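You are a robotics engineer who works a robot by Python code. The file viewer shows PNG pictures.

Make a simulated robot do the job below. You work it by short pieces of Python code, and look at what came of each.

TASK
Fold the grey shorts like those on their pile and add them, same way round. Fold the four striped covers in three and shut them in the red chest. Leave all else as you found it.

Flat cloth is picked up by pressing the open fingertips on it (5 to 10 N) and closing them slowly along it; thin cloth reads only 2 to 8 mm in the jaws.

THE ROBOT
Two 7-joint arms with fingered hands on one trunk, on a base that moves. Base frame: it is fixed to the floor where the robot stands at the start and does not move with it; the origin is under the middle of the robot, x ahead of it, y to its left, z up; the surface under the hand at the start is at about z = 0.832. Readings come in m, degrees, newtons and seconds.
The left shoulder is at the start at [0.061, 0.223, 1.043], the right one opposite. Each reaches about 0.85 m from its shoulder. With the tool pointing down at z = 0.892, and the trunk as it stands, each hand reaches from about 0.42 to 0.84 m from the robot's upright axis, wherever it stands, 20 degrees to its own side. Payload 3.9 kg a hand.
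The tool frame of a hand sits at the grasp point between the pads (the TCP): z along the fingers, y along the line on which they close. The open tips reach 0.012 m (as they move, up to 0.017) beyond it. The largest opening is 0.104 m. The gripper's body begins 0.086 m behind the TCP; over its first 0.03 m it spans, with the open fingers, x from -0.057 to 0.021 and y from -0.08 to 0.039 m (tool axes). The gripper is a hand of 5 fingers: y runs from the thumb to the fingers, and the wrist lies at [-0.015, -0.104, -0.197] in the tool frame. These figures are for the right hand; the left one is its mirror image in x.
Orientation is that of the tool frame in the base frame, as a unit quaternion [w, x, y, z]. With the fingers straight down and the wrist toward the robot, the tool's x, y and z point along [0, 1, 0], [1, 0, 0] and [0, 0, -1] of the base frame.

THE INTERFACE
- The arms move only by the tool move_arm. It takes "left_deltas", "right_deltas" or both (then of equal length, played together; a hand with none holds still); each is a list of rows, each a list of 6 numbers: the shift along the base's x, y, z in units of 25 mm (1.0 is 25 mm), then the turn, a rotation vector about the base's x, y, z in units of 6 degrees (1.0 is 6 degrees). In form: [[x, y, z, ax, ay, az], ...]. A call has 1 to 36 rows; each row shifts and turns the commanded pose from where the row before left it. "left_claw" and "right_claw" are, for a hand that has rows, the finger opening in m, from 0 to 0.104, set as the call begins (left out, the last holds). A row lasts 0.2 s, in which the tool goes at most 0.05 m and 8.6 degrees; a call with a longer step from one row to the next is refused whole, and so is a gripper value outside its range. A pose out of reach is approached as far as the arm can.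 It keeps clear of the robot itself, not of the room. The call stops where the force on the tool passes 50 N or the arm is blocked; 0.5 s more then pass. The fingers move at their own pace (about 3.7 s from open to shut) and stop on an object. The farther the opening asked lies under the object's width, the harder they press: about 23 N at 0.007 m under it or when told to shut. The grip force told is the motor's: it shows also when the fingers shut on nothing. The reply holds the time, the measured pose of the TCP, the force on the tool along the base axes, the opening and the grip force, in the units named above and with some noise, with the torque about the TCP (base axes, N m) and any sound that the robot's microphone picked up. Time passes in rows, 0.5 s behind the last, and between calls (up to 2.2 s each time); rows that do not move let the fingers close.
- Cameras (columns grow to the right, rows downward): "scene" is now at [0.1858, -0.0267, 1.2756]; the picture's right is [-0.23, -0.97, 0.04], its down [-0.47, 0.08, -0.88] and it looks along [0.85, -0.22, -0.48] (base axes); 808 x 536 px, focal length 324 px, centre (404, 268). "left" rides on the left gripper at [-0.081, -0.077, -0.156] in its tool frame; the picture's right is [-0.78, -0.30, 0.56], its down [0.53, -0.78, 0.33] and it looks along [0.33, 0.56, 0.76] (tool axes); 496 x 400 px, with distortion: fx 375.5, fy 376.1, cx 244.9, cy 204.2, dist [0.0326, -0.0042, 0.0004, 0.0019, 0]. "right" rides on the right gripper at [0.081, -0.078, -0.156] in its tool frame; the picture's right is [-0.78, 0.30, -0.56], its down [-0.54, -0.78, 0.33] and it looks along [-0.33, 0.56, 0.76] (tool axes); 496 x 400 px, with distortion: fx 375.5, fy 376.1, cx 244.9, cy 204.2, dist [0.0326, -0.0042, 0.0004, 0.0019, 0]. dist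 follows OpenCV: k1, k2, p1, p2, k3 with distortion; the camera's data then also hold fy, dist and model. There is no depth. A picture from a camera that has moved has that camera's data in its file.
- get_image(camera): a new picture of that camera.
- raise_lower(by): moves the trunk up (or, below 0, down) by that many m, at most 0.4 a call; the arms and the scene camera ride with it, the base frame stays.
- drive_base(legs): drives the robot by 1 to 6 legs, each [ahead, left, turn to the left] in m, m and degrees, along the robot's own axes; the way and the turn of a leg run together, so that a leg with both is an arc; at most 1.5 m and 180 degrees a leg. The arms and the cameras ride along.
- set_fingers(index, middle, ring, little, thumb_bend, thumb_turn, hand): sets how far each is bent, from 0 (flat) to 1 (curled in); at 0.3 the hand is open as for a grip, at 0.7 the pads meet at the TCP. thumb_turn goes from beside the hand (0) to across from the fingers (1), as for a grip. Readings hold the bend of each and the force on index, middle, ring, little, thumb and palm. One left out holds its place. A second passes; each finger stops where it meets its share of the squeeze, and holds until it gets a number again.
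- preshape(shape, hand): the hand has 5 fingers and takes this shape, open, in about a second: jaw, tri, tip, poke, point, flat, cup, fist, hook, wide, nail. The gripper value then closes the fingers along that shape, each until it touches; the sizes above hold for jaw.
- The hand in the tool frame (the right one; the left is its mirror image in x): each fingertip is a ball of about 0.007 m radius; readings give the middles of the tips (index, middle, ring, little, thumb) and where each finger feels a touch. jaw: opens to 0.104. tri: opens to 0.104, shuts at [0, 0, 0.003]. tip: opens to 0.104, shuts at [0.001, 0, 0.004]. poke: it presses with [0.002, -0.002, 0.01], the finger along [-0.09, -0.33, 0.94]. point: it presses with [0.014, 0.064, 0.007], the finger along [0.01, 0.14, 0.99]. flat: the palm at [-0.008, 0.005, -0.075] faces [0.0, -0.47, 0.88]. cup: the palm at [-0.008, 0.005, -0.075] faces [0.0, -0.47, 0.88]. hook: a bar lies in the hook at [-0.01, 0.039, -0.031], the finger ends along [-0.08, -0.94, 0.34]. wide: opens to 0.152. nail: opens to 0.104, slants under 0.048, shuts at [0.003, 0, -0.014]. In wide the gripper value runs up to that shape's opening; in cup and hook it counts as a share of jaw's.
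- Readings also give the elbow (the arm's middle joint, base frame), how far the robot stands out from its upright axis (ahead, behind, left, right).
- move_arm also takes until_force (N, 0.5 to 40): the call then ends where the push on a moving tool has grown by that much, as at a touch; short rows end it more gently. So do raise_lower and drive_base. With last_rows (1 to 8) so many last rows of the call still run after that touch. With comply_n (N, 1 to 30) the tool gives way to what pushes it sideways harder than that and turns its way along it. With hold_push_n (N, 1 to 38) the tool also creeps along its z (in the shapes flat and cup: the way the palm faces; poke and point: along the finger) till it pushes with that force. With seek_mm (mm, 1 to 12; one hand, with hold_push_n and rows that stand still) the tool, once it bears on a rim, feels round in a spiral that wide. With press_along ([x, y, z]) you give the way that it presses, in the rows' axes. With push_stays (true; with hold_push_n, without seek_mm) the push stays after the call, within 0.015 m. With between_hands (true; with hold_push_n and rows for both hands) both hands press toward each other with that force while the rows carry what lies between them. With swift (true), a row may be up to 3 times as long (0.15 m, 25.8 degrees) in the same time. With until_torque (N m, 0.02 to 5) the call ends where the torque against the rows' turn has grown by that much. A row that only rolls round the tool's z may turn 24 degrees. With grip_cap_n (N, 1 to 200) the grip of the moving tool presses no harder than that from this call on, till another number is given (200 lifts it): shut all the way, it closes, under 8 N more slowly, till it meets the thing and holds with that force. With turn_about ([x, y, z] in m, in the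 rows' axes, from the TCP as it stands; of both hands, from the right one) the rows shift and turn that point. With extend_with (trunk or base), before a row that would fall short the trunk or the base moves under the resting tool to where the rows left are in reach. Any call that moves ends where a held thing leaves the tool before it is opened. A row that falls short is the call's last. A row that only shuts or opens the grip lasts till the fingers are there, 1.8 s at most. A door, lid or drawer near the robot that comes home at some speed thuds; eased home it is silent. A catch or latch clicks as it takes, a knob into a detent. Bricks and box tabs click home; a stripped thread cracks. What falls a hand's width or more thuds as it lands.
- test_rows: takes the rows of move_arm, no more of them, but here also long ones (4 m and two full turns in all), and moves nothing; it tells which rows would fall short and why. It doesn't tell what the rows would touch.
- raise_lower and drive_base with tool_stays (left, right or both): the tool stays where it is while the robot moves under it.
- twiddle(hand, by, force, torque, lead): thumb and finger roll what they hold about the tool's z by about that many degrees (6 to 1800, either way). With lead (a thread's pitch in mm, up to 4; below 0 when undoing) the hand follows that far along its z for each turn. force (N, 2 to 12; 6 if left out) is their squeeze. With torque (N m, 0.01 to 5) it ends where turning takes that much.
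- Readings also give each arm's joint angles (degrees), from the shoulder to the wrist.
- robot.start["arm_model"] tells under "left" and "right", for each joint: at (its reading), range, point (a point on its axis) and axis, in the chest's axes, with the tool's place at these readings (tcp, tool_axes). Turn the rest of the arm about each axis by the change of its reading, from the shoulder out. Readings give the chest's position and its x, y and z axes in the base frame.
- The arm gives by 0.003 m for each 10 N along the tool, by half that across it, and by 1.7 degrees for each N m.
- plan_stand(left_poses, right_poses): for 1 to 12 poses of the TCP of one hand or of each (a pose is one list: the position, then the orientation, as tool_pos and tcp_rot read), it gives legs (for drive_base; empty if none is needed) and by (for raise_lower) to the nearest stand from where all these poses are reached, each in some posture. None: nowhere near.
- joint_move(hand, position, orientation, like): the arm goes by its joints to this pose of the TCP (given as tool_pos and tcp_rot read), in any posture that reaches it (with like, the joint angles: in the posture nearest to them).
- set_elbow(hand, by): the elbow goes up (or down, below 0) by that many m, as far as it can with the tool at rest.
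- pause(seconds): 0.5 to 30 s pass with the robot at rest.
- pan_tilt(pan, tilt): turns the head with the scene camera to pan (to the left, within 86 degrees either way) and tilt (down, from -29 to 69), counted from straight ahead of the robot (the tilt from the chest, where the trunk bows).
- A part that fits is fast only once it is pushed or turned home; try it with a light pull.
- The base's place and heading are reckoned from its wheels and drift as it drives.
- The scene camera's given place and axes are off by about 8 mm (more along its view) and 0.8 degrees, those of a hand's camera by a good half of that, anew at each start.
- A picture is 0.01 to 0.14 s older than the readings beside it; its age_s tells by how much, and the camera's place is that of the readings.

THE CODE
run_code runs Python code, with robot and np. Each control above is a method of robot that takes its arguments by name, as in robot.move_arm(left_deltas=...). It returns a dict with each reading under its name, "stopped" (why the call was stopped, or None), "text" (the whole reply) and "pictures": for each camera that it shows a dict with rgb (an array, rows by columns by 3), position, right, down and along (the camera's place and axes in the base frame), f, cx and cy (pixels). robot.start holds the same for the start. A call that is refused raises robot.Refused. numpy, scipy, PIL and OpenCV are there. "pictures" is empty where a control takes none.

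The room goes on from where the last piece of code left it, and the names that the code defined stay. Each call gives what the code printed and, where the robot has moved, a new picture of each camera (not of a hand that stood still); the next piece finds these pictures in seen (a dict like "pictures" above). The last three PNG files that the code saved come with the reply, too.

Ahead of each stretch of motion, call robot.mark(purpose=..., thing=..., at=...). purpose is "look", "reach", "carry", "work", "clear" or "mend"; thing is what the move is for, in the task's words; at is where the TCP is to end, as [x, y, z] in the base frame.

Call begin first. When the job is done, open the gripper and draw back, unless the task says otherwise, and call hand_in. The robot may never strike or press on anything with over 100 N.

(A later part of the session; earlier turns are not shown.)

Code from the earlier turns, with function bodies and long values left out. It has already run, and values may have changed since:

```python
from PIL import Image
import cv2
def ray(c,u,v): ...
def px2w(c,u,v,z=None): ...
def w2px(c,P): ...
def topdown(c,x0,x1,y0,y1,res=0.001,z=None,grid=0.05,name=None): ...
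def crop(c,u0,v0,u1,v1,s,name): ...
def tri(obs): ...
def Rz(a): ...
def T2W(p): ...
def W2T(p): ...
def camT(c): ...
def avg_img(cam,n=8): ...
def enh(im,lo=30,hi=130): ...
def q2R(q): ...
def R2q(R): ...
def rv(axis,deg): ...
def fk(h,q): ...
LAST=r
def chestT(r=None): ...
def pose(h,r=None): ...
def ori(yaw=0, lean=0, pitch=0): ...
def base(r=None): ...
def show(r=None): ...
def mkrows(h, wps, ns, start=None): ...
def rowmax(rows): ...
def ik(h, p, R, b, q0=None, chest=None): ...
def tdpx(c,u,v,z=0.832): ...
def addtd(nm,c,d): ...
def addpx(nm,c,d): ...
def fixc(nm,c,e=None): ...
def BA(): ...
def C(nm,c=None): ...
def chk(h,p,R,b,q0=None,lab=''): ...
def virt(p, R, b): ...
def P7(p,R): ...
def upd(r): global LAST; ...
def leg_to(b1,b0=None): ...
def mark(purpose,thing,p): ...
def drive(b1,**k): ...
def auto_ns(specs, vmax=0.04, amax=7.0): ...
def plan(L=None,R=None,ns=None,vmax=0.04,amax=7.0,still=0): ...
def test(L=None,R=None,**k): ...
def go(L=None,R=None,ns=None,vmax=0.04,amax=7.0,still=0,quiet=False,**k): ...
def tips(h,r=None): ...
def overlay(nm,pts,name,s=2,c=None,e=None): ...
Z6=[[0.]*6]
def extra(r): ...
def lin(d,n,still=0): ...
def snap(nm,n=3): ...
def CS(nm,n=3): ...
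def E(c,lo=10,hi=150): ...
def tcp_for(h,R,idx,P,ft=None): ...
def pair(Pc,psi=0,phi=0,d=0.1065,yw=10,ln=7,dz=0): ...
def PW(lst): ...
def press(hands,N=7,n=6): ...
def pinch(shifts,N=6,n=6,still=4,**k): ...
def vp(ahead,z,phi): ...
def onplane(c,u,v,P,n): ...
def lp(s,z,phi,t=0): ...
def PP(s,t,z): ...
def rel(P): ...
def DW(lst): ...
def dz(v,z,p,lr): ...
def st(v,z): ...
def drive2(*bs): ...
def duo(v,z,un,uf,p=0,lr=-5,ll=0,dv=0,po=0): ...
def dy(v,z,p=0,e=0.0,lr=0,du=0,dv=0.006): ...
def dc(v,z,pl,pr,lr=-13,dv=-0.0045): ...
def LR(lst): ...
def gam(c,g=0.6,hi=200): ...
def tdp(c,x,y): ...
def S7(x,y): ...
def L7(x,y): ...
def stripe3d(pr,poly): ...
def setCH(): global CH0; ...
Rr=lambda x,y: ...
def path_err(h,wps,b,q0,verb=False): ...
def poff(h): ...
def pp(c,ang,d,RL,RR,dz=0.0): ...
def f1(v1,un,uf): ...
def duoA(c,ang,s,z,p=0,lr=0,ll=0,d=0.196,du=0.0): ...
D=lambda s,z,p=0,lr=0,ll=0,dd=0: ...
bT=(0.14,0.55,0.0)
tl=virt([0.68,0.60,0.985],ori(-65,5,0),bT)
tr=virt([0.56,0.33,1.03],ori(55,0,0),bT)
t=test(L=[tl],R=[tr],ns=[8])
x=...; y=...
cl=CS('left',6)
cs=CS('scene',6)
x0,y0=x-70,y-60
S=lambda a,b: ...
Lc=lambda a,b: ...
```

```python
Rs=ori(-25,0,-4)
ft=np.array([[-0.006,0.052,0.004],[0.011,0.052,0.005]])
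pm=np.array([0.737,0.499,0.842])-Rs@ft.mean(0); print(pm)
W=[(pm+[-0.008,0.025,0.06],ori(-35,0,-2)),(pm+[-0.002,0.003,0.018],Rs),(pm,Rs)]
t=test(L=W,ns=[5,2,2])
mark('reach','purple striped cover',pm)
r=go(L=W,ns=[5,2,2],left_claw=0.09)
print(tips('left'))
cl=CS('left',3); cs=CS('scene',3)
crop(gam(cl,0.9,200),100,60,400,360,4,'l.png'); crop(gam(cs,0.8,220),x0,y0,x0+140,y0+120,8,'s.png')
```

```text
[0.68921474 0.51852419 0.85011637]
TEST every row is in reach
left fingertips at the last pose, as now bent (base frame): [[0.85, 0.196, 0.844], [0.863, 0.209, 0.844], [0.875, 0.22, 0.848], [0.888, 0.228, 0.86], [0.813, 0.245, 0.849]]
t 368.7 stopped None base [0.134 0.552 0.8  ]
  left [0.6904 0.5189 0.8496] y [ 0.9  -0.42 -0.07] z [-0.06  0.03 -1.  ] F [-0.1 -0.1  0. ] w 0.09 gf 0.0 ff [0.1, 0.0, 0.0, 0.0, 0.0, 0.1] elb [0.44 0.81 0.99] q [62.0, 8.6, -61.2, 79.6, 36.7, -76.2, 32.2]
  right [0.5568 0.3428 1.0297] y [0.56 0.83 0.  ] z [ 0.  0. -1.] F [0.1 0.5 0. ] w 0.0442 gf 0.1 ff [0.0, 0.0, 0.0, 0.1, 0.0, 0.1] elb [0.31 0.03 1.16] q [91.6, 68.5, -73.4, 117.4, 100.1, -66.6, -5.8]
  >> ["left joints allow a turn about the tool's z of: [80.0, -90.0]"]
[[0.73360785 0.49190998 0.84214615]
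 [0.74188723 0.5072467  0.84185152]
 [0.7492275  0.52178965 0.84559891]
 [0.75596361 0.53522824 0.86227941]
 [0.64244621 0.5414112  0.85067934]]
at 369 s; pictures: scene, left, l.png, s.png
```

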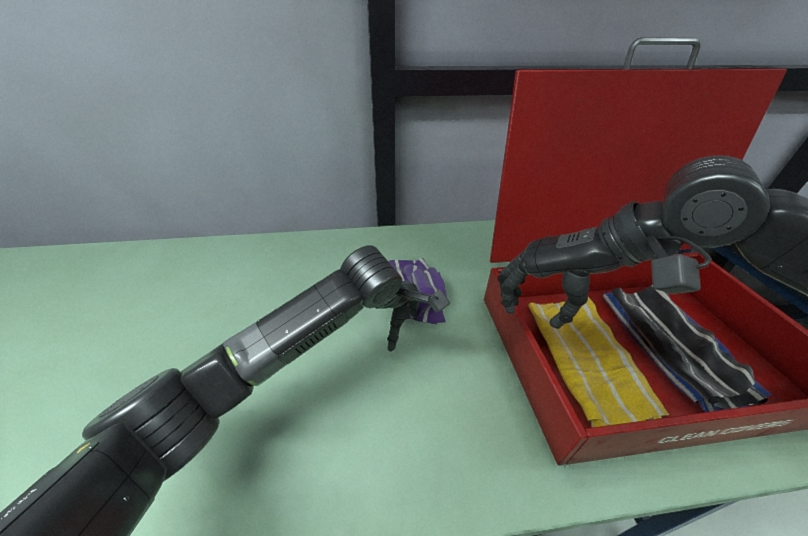

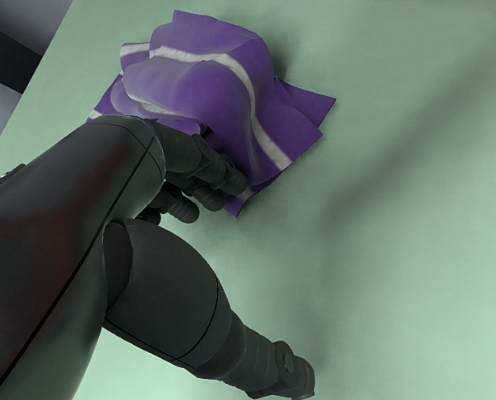

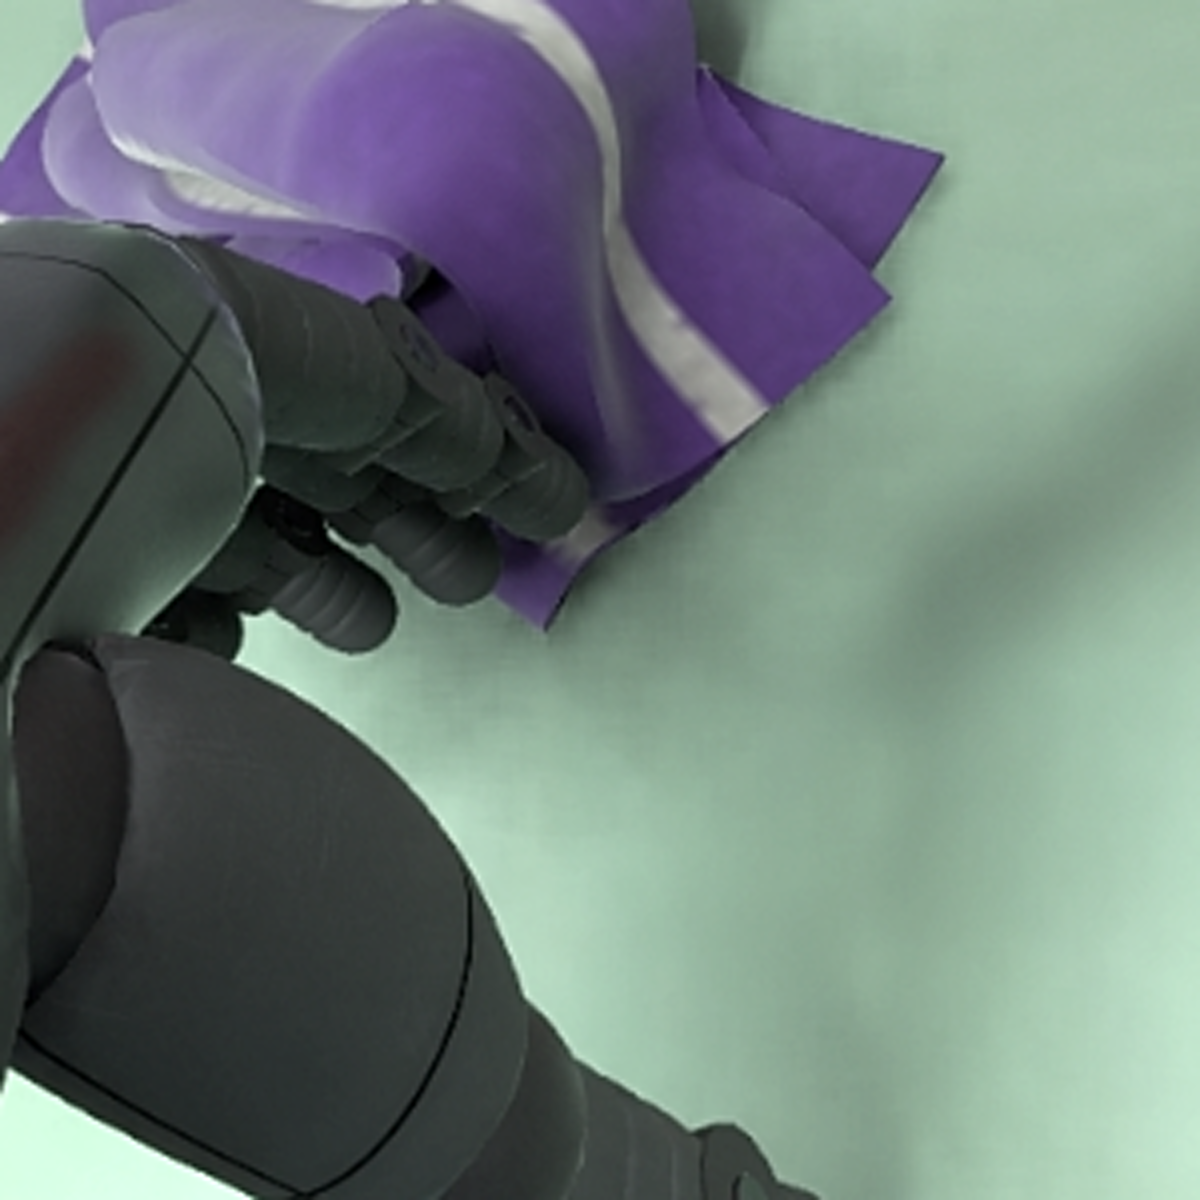

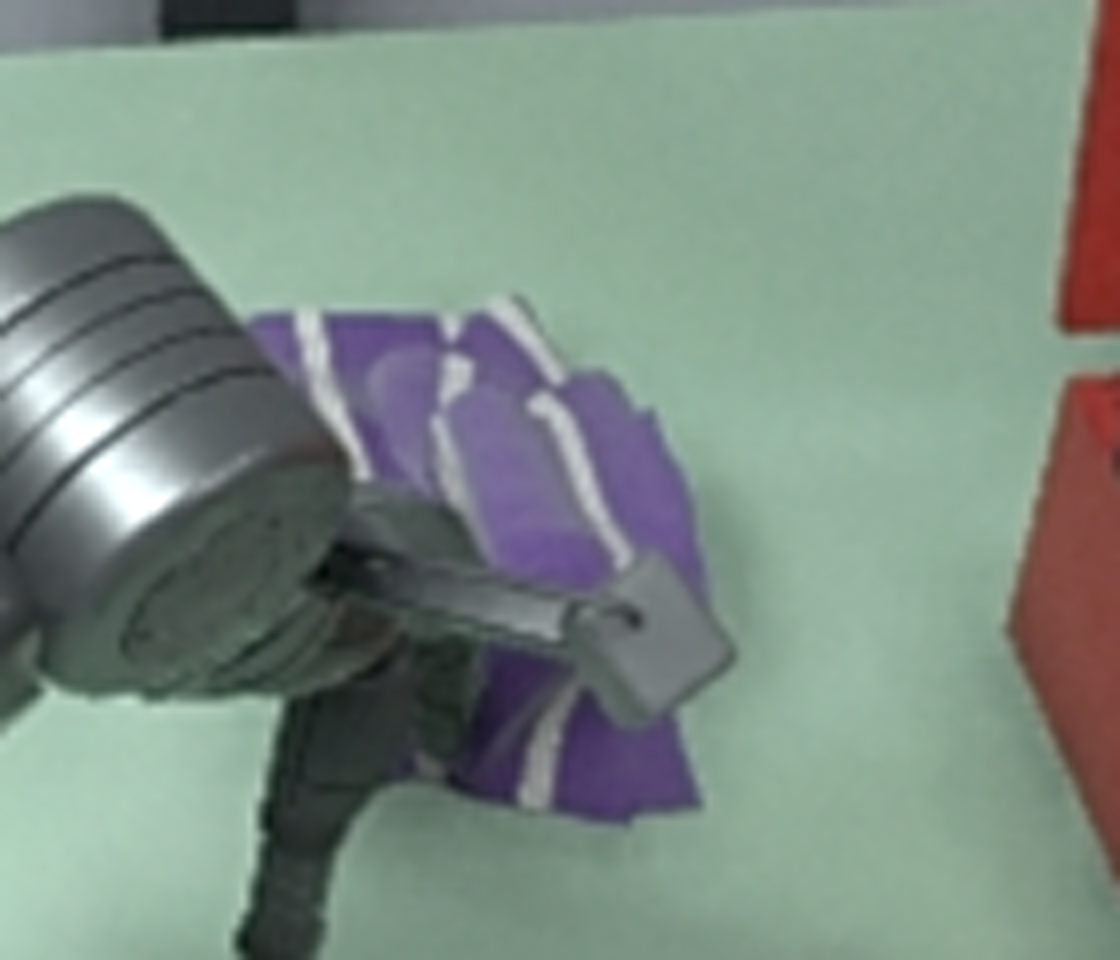

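```python
show()
cl2=CS('left',4)
L2=lambda a,b:(cl2,a/4+100-0.38,b/4+60-0.38)
S=lambda a,b:(cs,a/8+x0-0.44,b/8+y0-0.44)
for lab,a,b in [('s2 near',(535,805),(745,428)),('fold near',(632,822),(890,298)),('R corner',(703,806),(943,157))]:
    P,e=tri([S(*a),L2(*b)]); print(lab,np.round(P,3),e)
for lab,b in [('corner',(546,630)),('s1 near',(595,550)),('pleat',(600,500)),('left edge',(495,590))]:
    print(lab,[np.round(px2w(cl2,*L2(*b)[1:],z),3) for z in (0.826,0.832)])
t=tips('left')
im=cv2.resize(np.ascontiguousarray(gam(cl2,0.9,200)['rgb'][140:260,170:310]),None,fx=8,fy=8,interpolation=cv2.INTER_CUBIC)
for k in range(3):
    for z,col in ((t[k][2],(255,0,0)),(0.829,(255,255,0))):
        uv=w2px(cl2,[t[k][0],t[k][1],z]); cv2.circle(im,(int((uv[0]-170+0.5)*8),int((uv[1]-140+0.5)*8)),6,col,-1)
Image.fromarray(im).save('l.png')
```

```text
t 368.7 stopped None base [0.134 0.552 0.8  ]
  left [0.6904 0.5189 0.8496] y [ 0.9  -0.42 -0.07] z [-0.06  0.03 -1.  ] F [-0.1 -0.1  0. ] w 0.09 gf 0.0 ff [0.1, 0.0, 0.0, 0.0, 0.0, 0.1] elb [0.44 0.81 0.99] q [62.0, 8.6, -61.2, 79.6, 36.7, -76.2, 32.2]
  right [0.5568 0.3428 1.0297] y [0.56 0.83 0.  ] z [ 0.  0. -1.] F [0.1 0.5 0. ] w 0.0442 gf 0.1 ff [0.0, 0.0, 0.0, 0.1, 0.0, 0.1] elb [0.31 0.03 1.16] q [91.6, 68.5, -73.4, 117.4, 100.1, -66.6, -5.8]
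s2 near [0.744 0.466 0.804] [array([0.6, 0.3]), array([-2. ,  0.8])]
fold near [0.716 0.443 0.828] [array([ 1.2, -0.2]), array([-2.1,  4.2])]
R corner [0.713 0.425 0.84 ] [array([ 1. , -0.8]), array([0. , 5.5])]
corner [array([0.737, 0.509, 0.826]), array([0.732, 0.508, 0.832])]
s1 near [array([0.738, 0.494, 0.826]), array([0.733, 0.494, 0.832])]
pleat [array([0.742, 0.488, 0.826]), array([0.738, 0.487, 0.832])]
left edge [array([0.75 , 0.509, 0.826]), array([0.745, 0.508, 0.832])]
at 369 s; pictures: l.png
```

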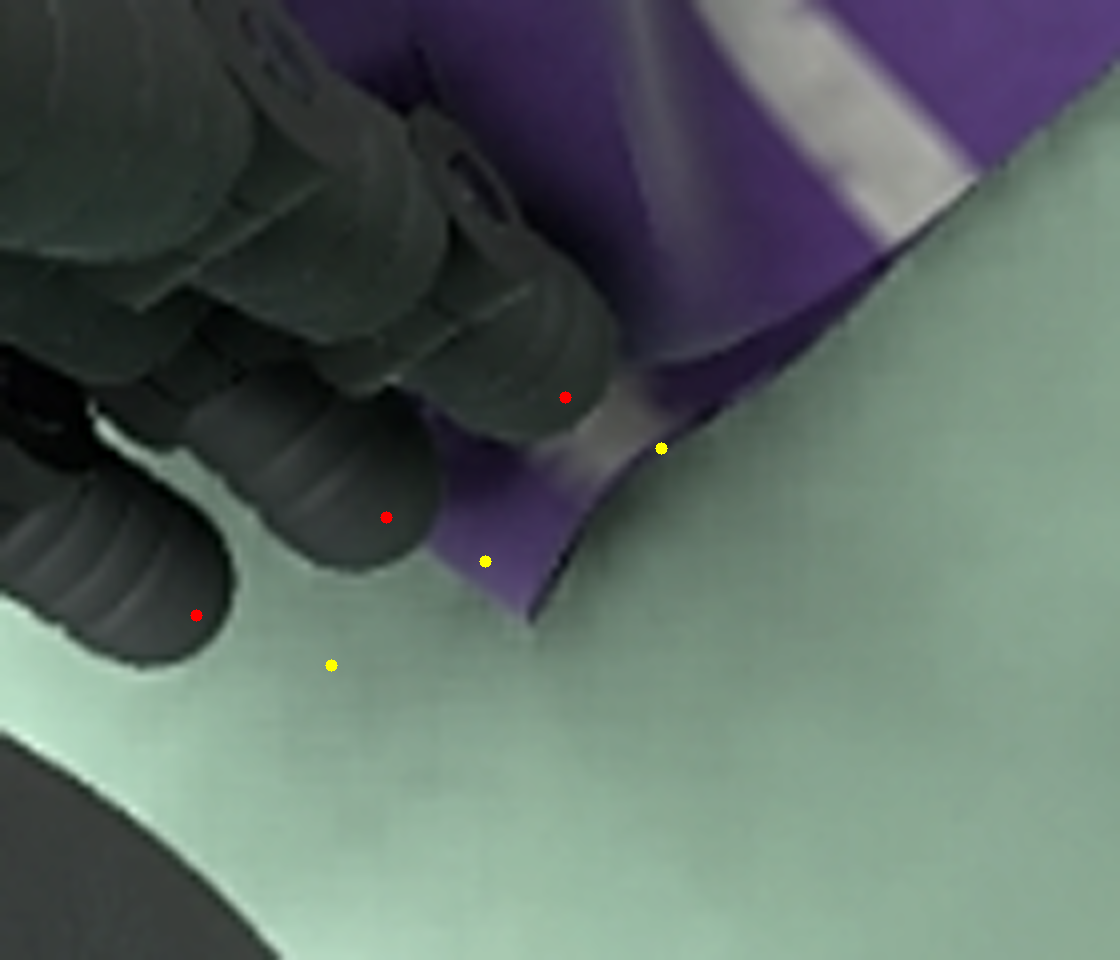

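```python
p,R=pose('left')
mark('work','purple striped cover',p+[-0.035,0.16,-0.012])
rows=lin([0.0055,-0.001,-0.004],1)+Z6*4+lin([-0.04,0.16,0],9)
r=upd(robot.move_arm(left_deltas=rows,hold_push_n=5,press_along=[0,0,-1])); show(); extra(r)
cl=CS('left',3); cs=CS('scene',4); cr=CS('right',3)
Image.fromarray(np.hstack([gam(cl,0.8,220)['rgb'],gam(cr,0.8,220)['rgb']])).resize((1984,800),Image.BICUBIC).save('h.png')
topdown(gam(cs,0.9,200),0.6,1.04,0.33,0.8,res=0.0005,z=0.824,grid=0.05,name='td.png');
```

```text
t 372.0 stopped None base [0.134 0.552 0.8  ]
  left [0.6566 0.6763 0.8367] y [ 0.9  -0.43 -0.05] z [-0.05  0.03 -1.  ] F [ 0.7 -1.4  4.8] w 0.0904 gf 0.0 ff [0.0, 0.1, 0.0, 0.0, 0.0, 0.1] elb [0.38 0.95 0.98] q [52.5, 33.4, -54.1, 99.4, 43.9, -73.2, 25.3]
  right [0.5563 0.3431 1.0299] y [0.56 0.83 0.  ] z [ 0.  0. -1.] F [0.1 0.3 0.2] w 0.0442 gf 0.1 ff [0.0, 0.1, 0.0, 0.1, 0.1, 0.0] elb [0.31 0.03 1.15] q [91.5, 68.6, -73.4, 117.3, 100.2, -66.6, -6.0]
at 372 s; pictures: scene, left, h.png, td.png
```

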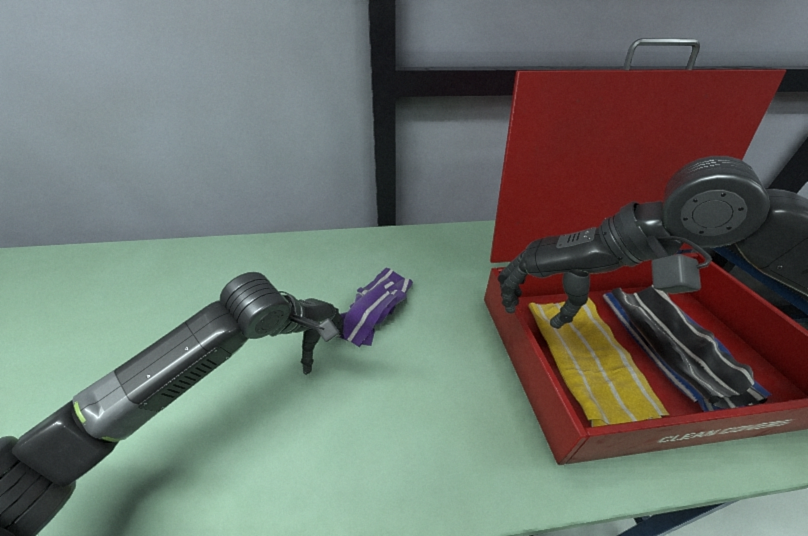

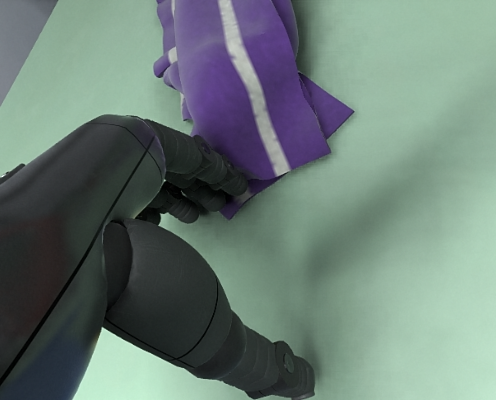

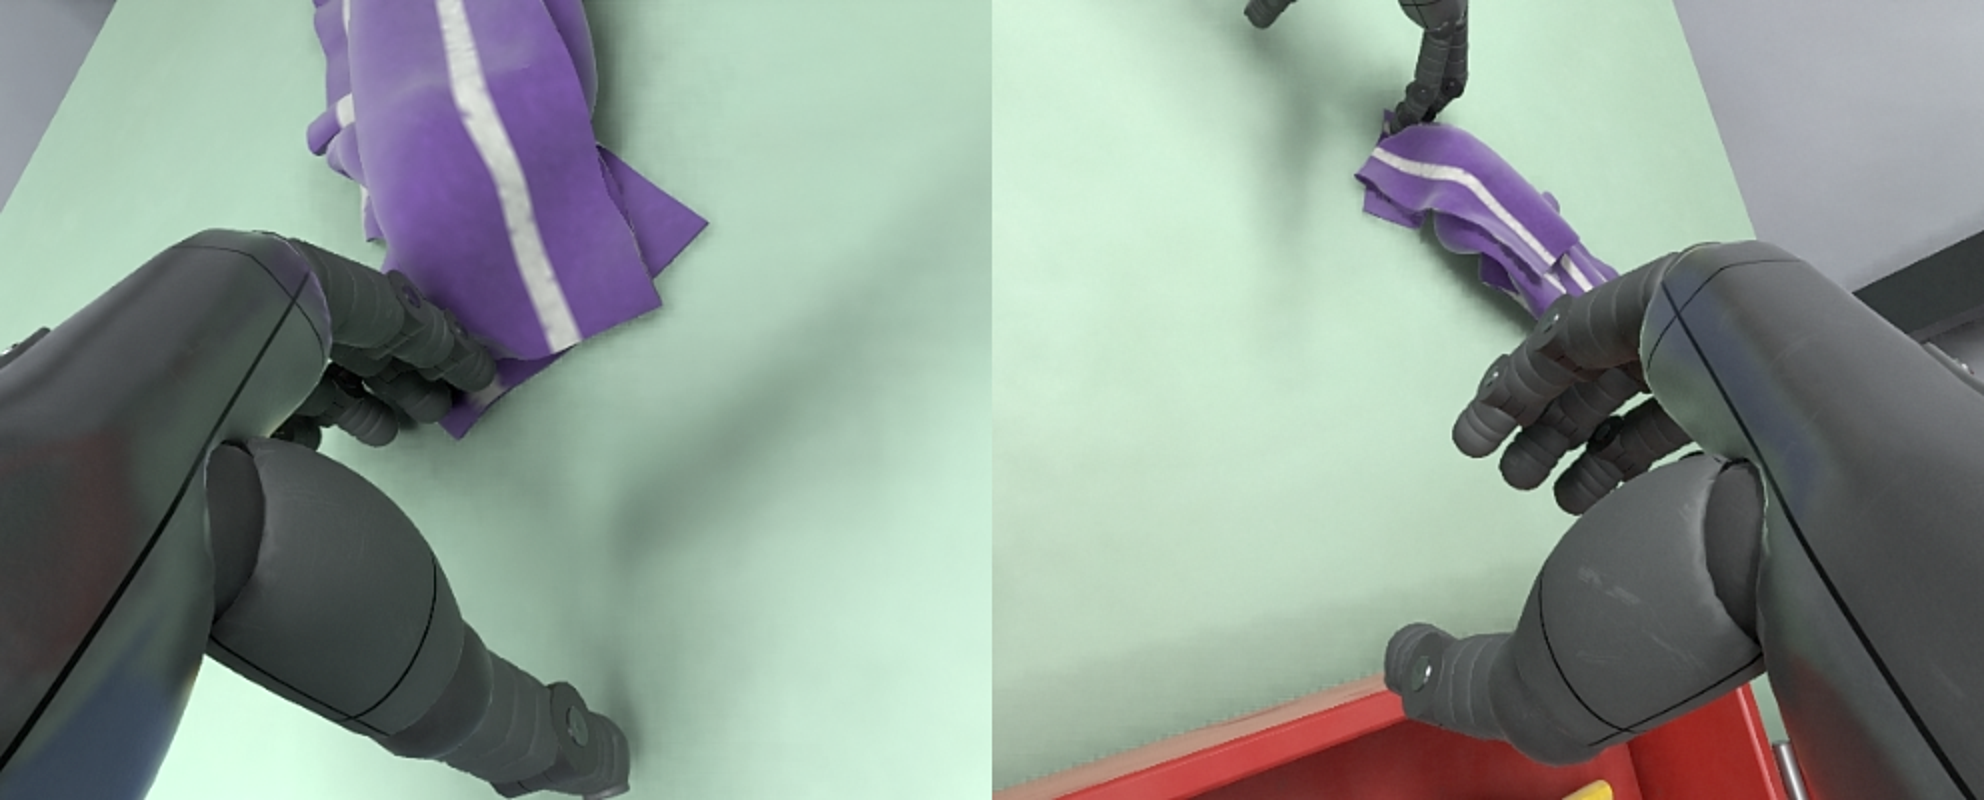

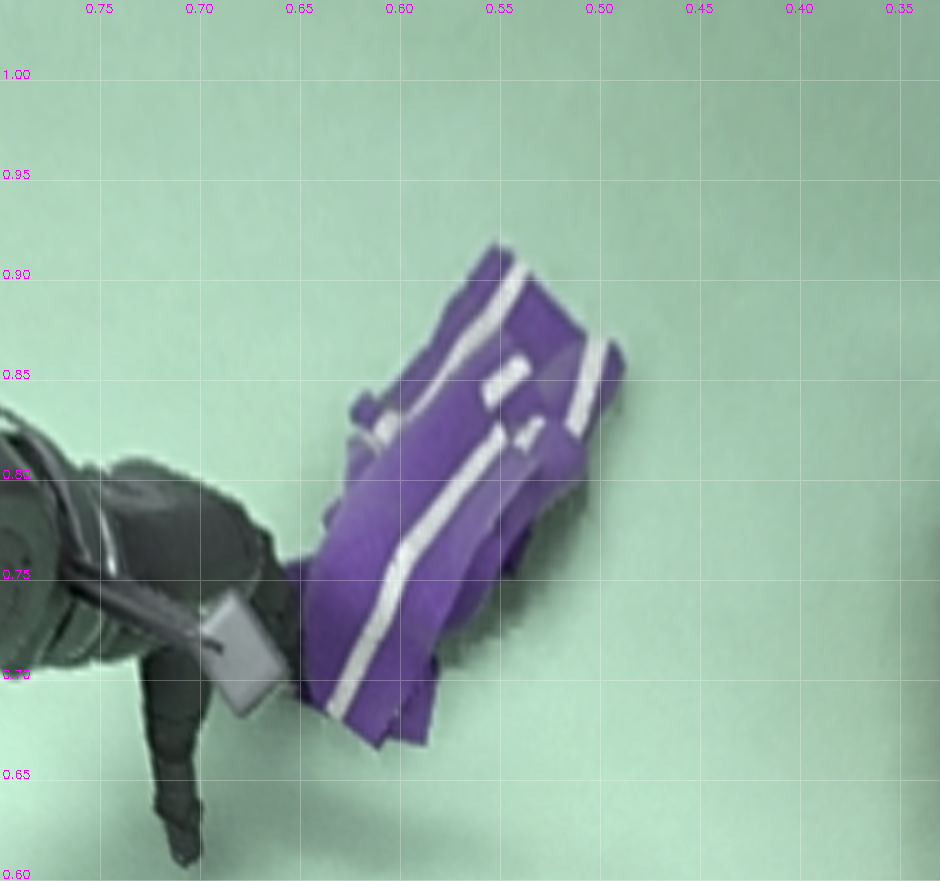

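```python
cl=CS('left',6); cs=CS('scene',6); cr=CS('right',6)
crop(gam(cl,0.9,200),130,0,370,230,5,'l.png'); crop(gam(cr,0.8,180),165,40,325,175,8,'r.png'); crop(gam(cs,0.8,200),320,255,430,360,10,'s.png')
```

```text
at 372 s; pictures: l.png, r.png, s.png
```

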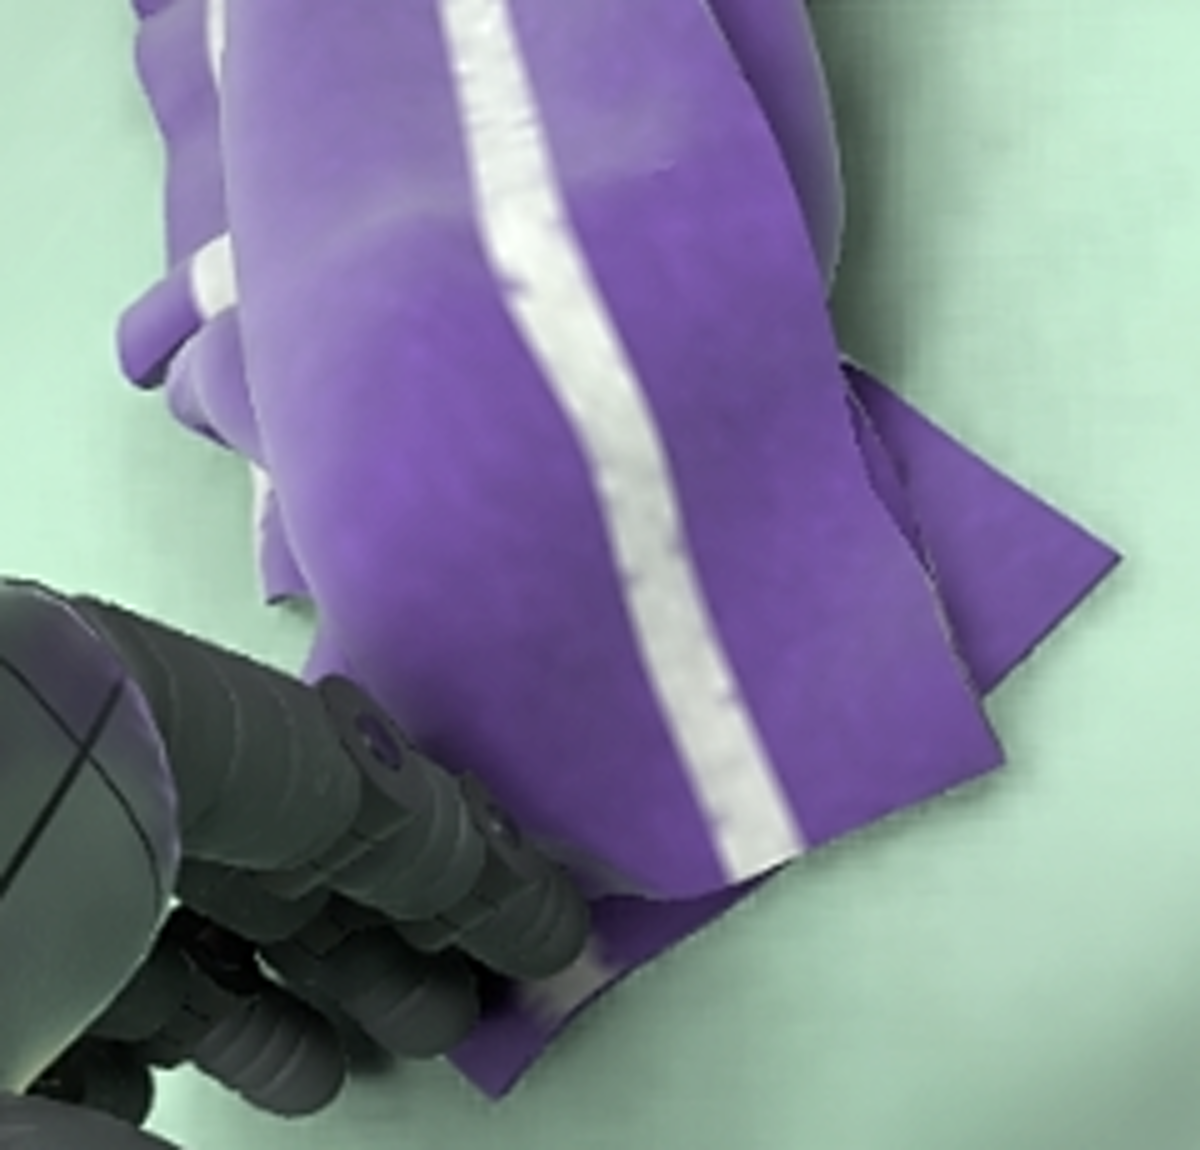

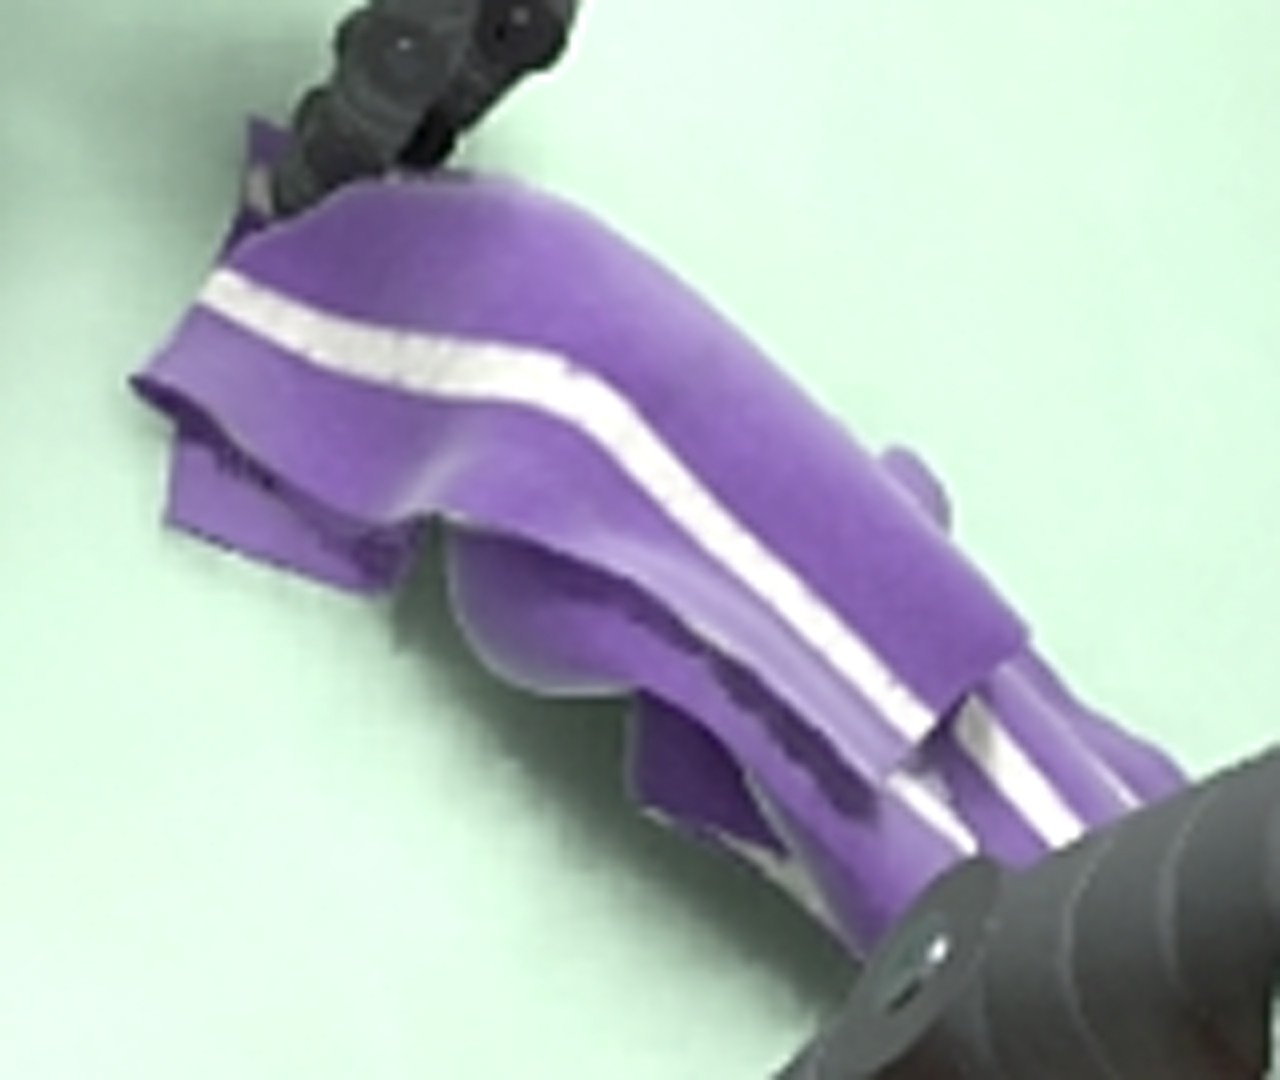

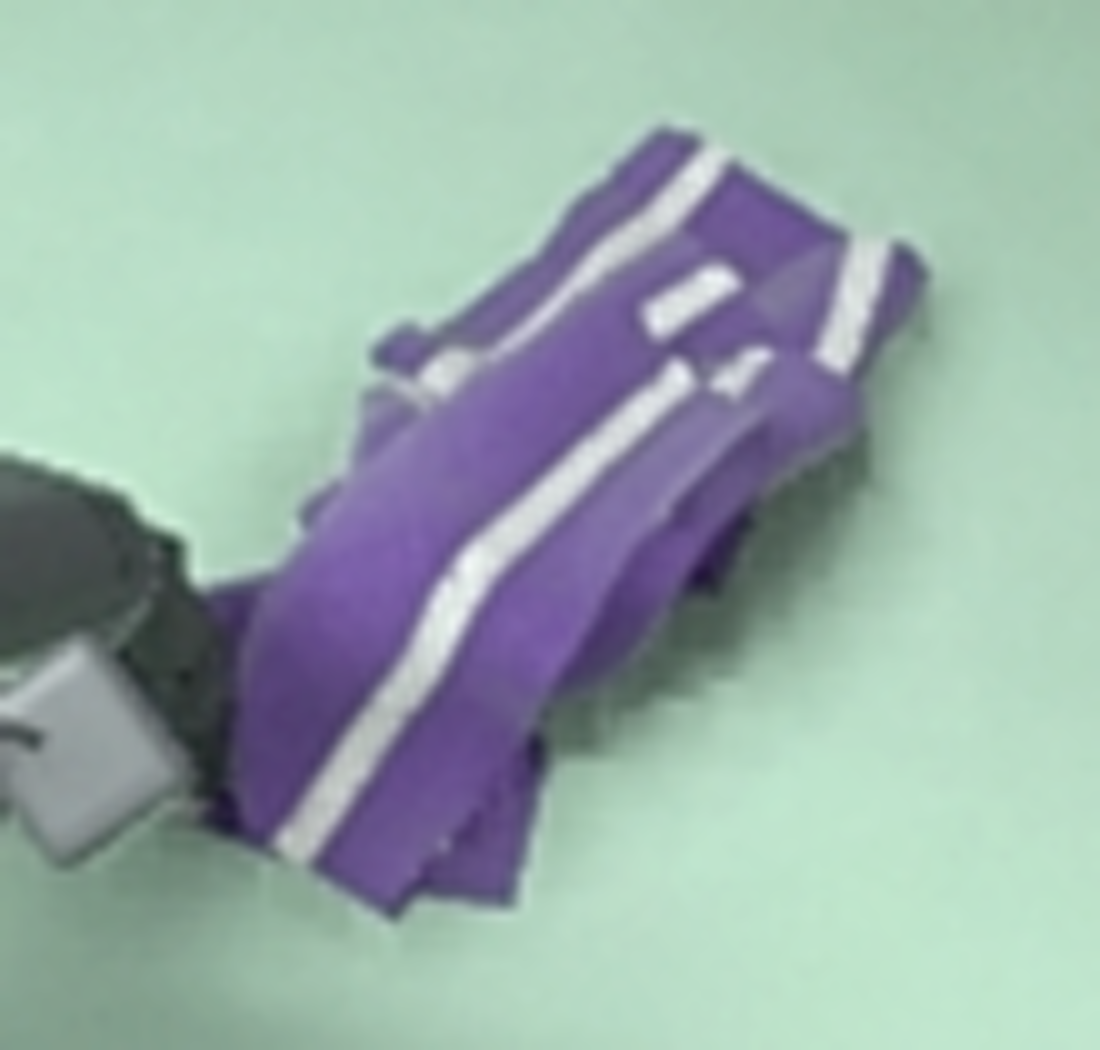

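```python
L2=lambda a,b:(cl,a/5+130-0.4,b/5-0.4); R2=lambda a,b:(cr,a/8+165-0.44,b/8+40-0.44); S2=lambda a,b:(cs,a/10+320-0.45,b/10+255-0.45)
for lab,o in [('C',[L2(1122,557),R2(165,523),S2(517,905)]),('B',[L2(1005,765),R2(130,380),S2(395,918)]),('C right far',[L2(845,357),R2(392,595)]),('A',[L2(498,1100),R2(250,118)]),('s9 near',[L2(765,868),R2(207,285),S2(290,858)]),('top far stripe',[R2(920,730),S2(680,368)]),('top far L',[R2(1030,640),S2(640,335)])]:
    P,e=tri(o); print(lab,np.round(P,3),e)
print(np.round(px2w(cl,*L2(985,695)[1:],0.827),3),tips('left'))
```

```text
C [0.665 0.584 0.829] [array([-0. ,  3.6]), array([ 0.1, -0.7]), array([ 1.1, -0.4])]
B [0.662 0.608 0.83 ] [array([-0.5,  3.6]), array([-0. , -0.6]), array([ 1.1, -0.4])]
C right far [0.705 0.575 0.834] [array([4.4, 2.2]), array([ 2. , -0.7])]
A [0.694 0.667 0.829] [array([0.3, 0.2]), array([ 0.1, -0.1])]
s9 near [0.679 0.63  0.83 ] [array([0.1, 4.5]), array([-0.2, -0.4]), array([ 1.2, -0.8])]
top far stripe [0.791 0.55  0.856] [array([ 0.4, -0.1]), array([0. , 0.2])]
top far L [0.797 0.559 0.87 ] [array([-4.7,  1. ]), array([ 0.1, -2.8])]
[0.672 0.6   0.827] [[0.69918192 0.64854198 0.82970475]
 [0.7081368  0.66443995 0.82977264]
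 [0.71546235 0.67899766 0.83349142]
 [0.72200147 0.69256874 0.85014302]
 [0.60867249 0.69892971 0.83691164]]
at 372 s; pictures: none, as the robot has not moved
```

```python
Rp=ori(60,0,18); pc=np.array([0.679,0.589,0.832])-Rp@np.array([0.002,-0.002,0.01]); print(pc)
W=[(pc+[-0.04,-0.09,0.11],ori(58,0,10)),(pc+[-0.004,-0.008,0.025],Rp),(pc,Rp)]
t=test(R=W,ns=[5,4,2])
q=np.array(LAST['right_joint angles'])
path_err('right',W,base(),q,True)
```

```text
[0.68013802 0.58697111 0.8421286 ]
TEST every row is in reach
right fingertips at the last pose, as now bent (base frame): [[0.872, 0.312, 0.847], [0.882, 0.299, 0.847], [0.892, 0.285, 0.851], [0.9, 0.272, 0.863], [0.83, 0.272, 0.83]]
   right [0.64  0.497 0.952] [ 79.  44. -75. 105.  79. -50.   2.] err 0.000 0.0 elb [0.41 0.12 1.1 ] wr [0.58 0.37 1.13]
   right [0.676 0.579 0.867] [ 66.  30. -75.  91.  70. -36.  -4.] err 0.000 0.0 elb [0.43 0.19 1.03] wr [0.61 0.43 1.02]
   right [0.68  0.587 0.842] [ 63.  28. -73.  87.  69. -35.  -7.] err 0.000 0.0 elb [0.43 0.2  1.01] wr [0.61 0.44 1.  ]
at 372 s; pictures: scene
```

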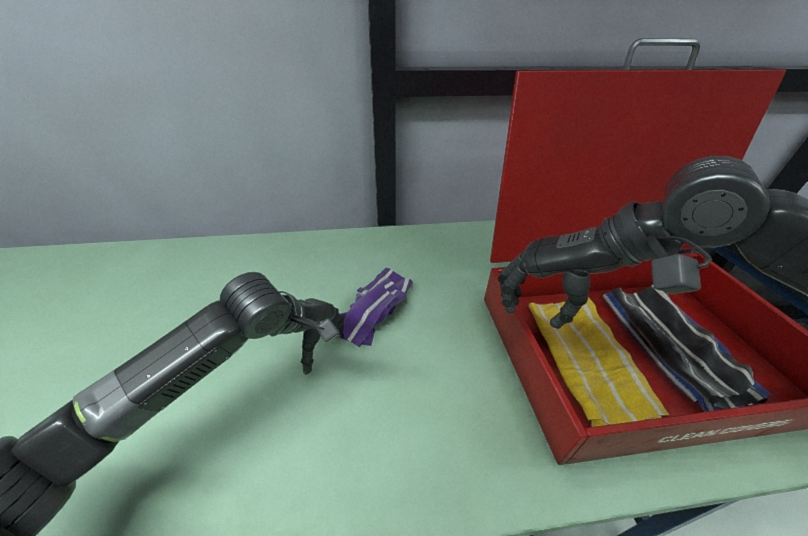

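```python
Rp=ori(60,0,14); pc=np.array([0.679,0.589,0.838])-Rp@np.array([0.002,-0.002,0.01])
mark('reach','purple striped cover',pc)
r=upd(robot.preshape(shape='poke',hand='right'))
W=[(pc+[-0.04,-0.09,0.11],ori(58,0,8)),(pc+[-0.004,-0.008,0.022],Rp),(pc,Rp)]
r=go(R=W,ns=[5,4,2]); print(tips('right'))
cl=CS('left',3); cr=CS('right',3)
Image.fromarray(np.hstack([gam(cl,0.8,220)['rgb'],gam(cr,0.8,220)['rgb']])).resize((1984,800),Image.BICUBIC).save('h.png')
```

```text
t 377.2 stopped None base [0.134 0.552 0.8  ]
  left [0.6566 0.6772 0.8368] y [ 0.9  -0.43 -0.06] z [-0.05  0.03 -1.  ] F [-0.6 -0.8  5.6] w 0.0908 gf 0.1 ff [0.1, 0.0, 0.1, 0.0, 0.0, 0.0] elb [0.38 0.95 0.98] q [52.5, 33.4, -54.1, 99.5, 43.9, -73.3, 25.4]
  right [0.682  0.5888 0.8484] y [0.49 0.84 0.24] z [ 0.12  0.21 -0.97] F [ 0.  -0.1  0.4] w 0.0 gf 0.0 ff [0.0, 0.0, 0.1, 0.0, 0.1, 0.1] elb [0.45 0.2  1.05] q [72.0, 26.9, -83.4, 85.3, 72.8, -34.6, -1.6]
  >> ["right joints allow a turn about the tool's z of: [180.0, -90.0]"]
[[0.680727   0.59013082 0.84534127]
 [0.68241489 0.57074565 0.892507  ]
 [0.69381851 0.55931745 0.89982914]
 [0.70323143 0.55083547 0.90670759]
 [0.67006782 0.58034879 0.8876666 ]]
at 377 s; pictures: scene, right, h.png
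```

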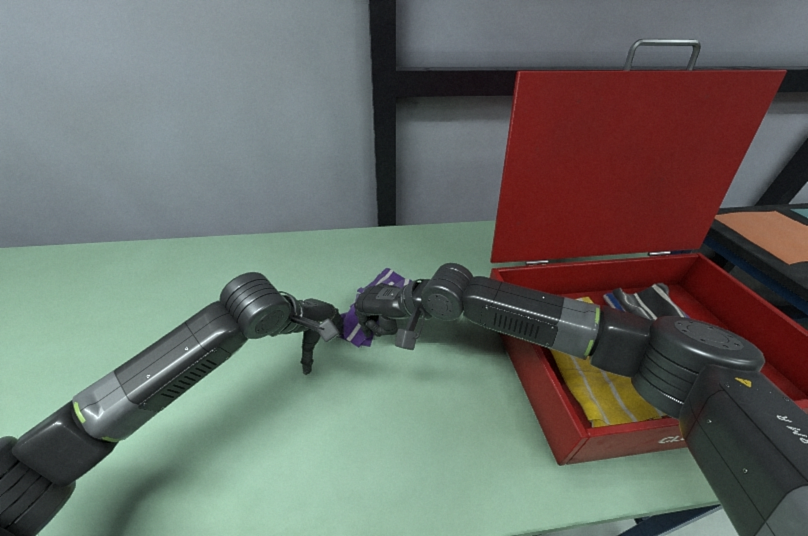

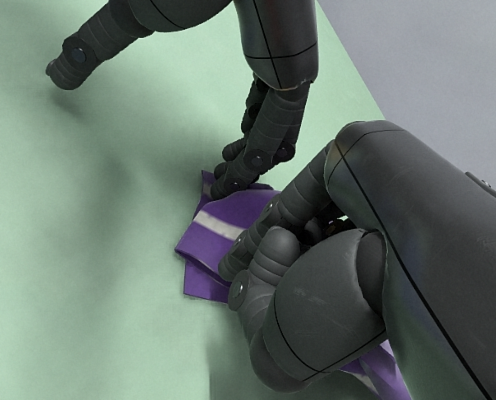

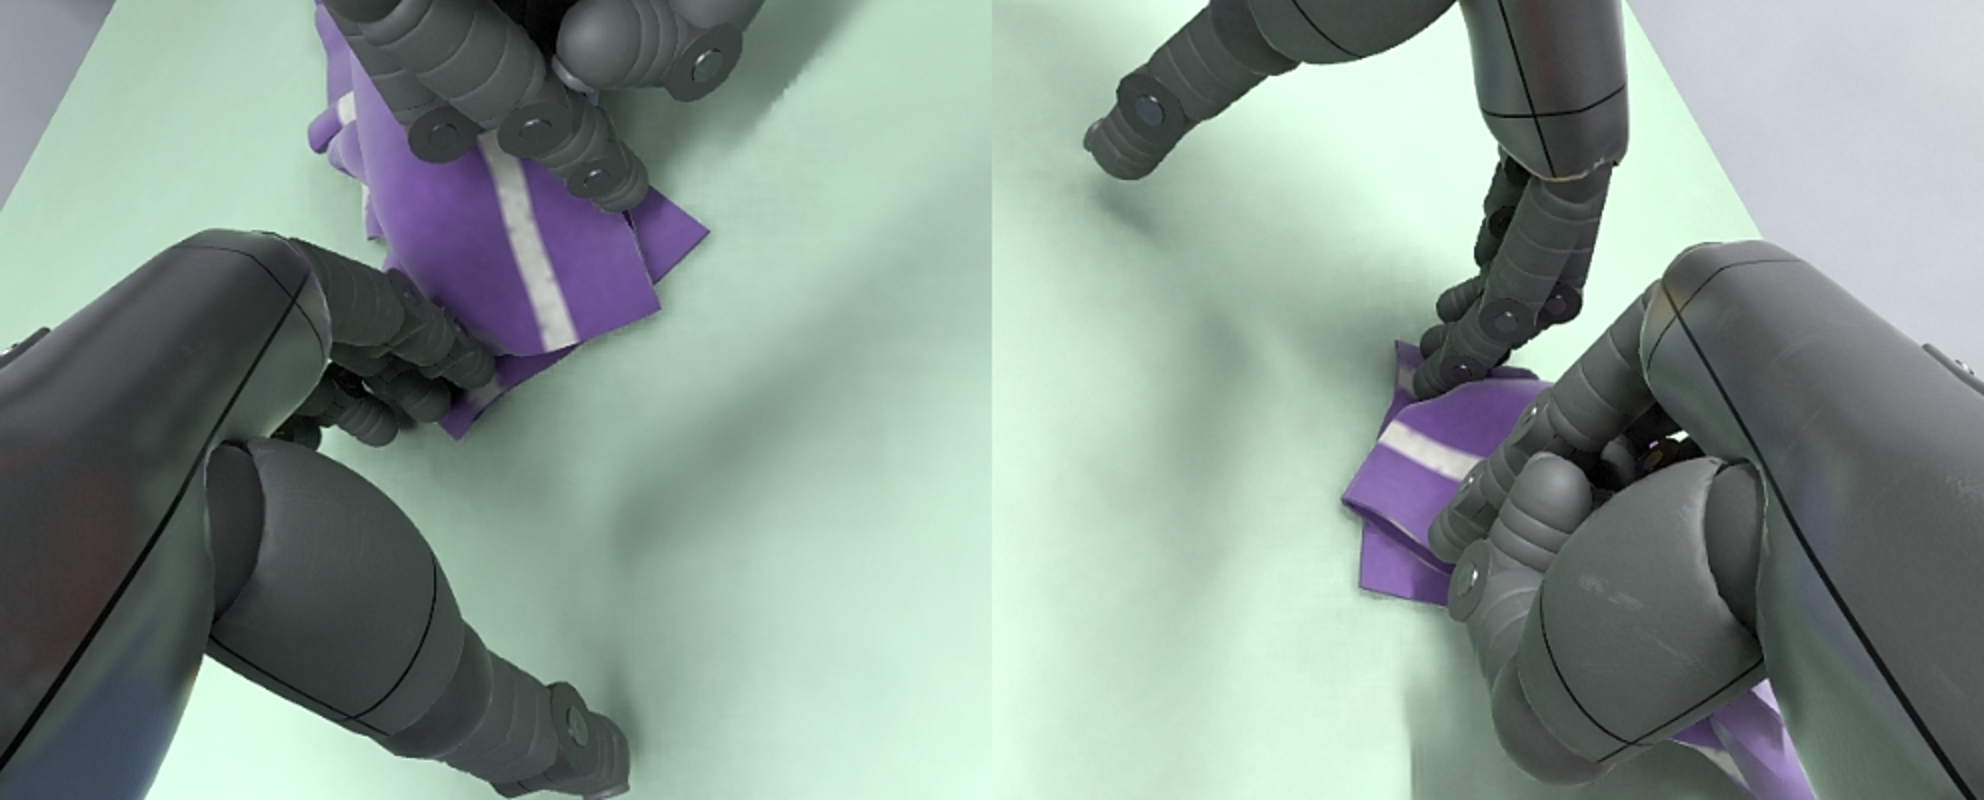

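```python
cr=CS('right',8); cl=CS('left',6)
crop(gam(cr,0.8,170),160,160,290,315,8,'r.png'); crop(gam(cl,0.8,170),200,70,370,230,7,'l.png')
```

```text
at 377 s; pictures: r.png, l.png
```

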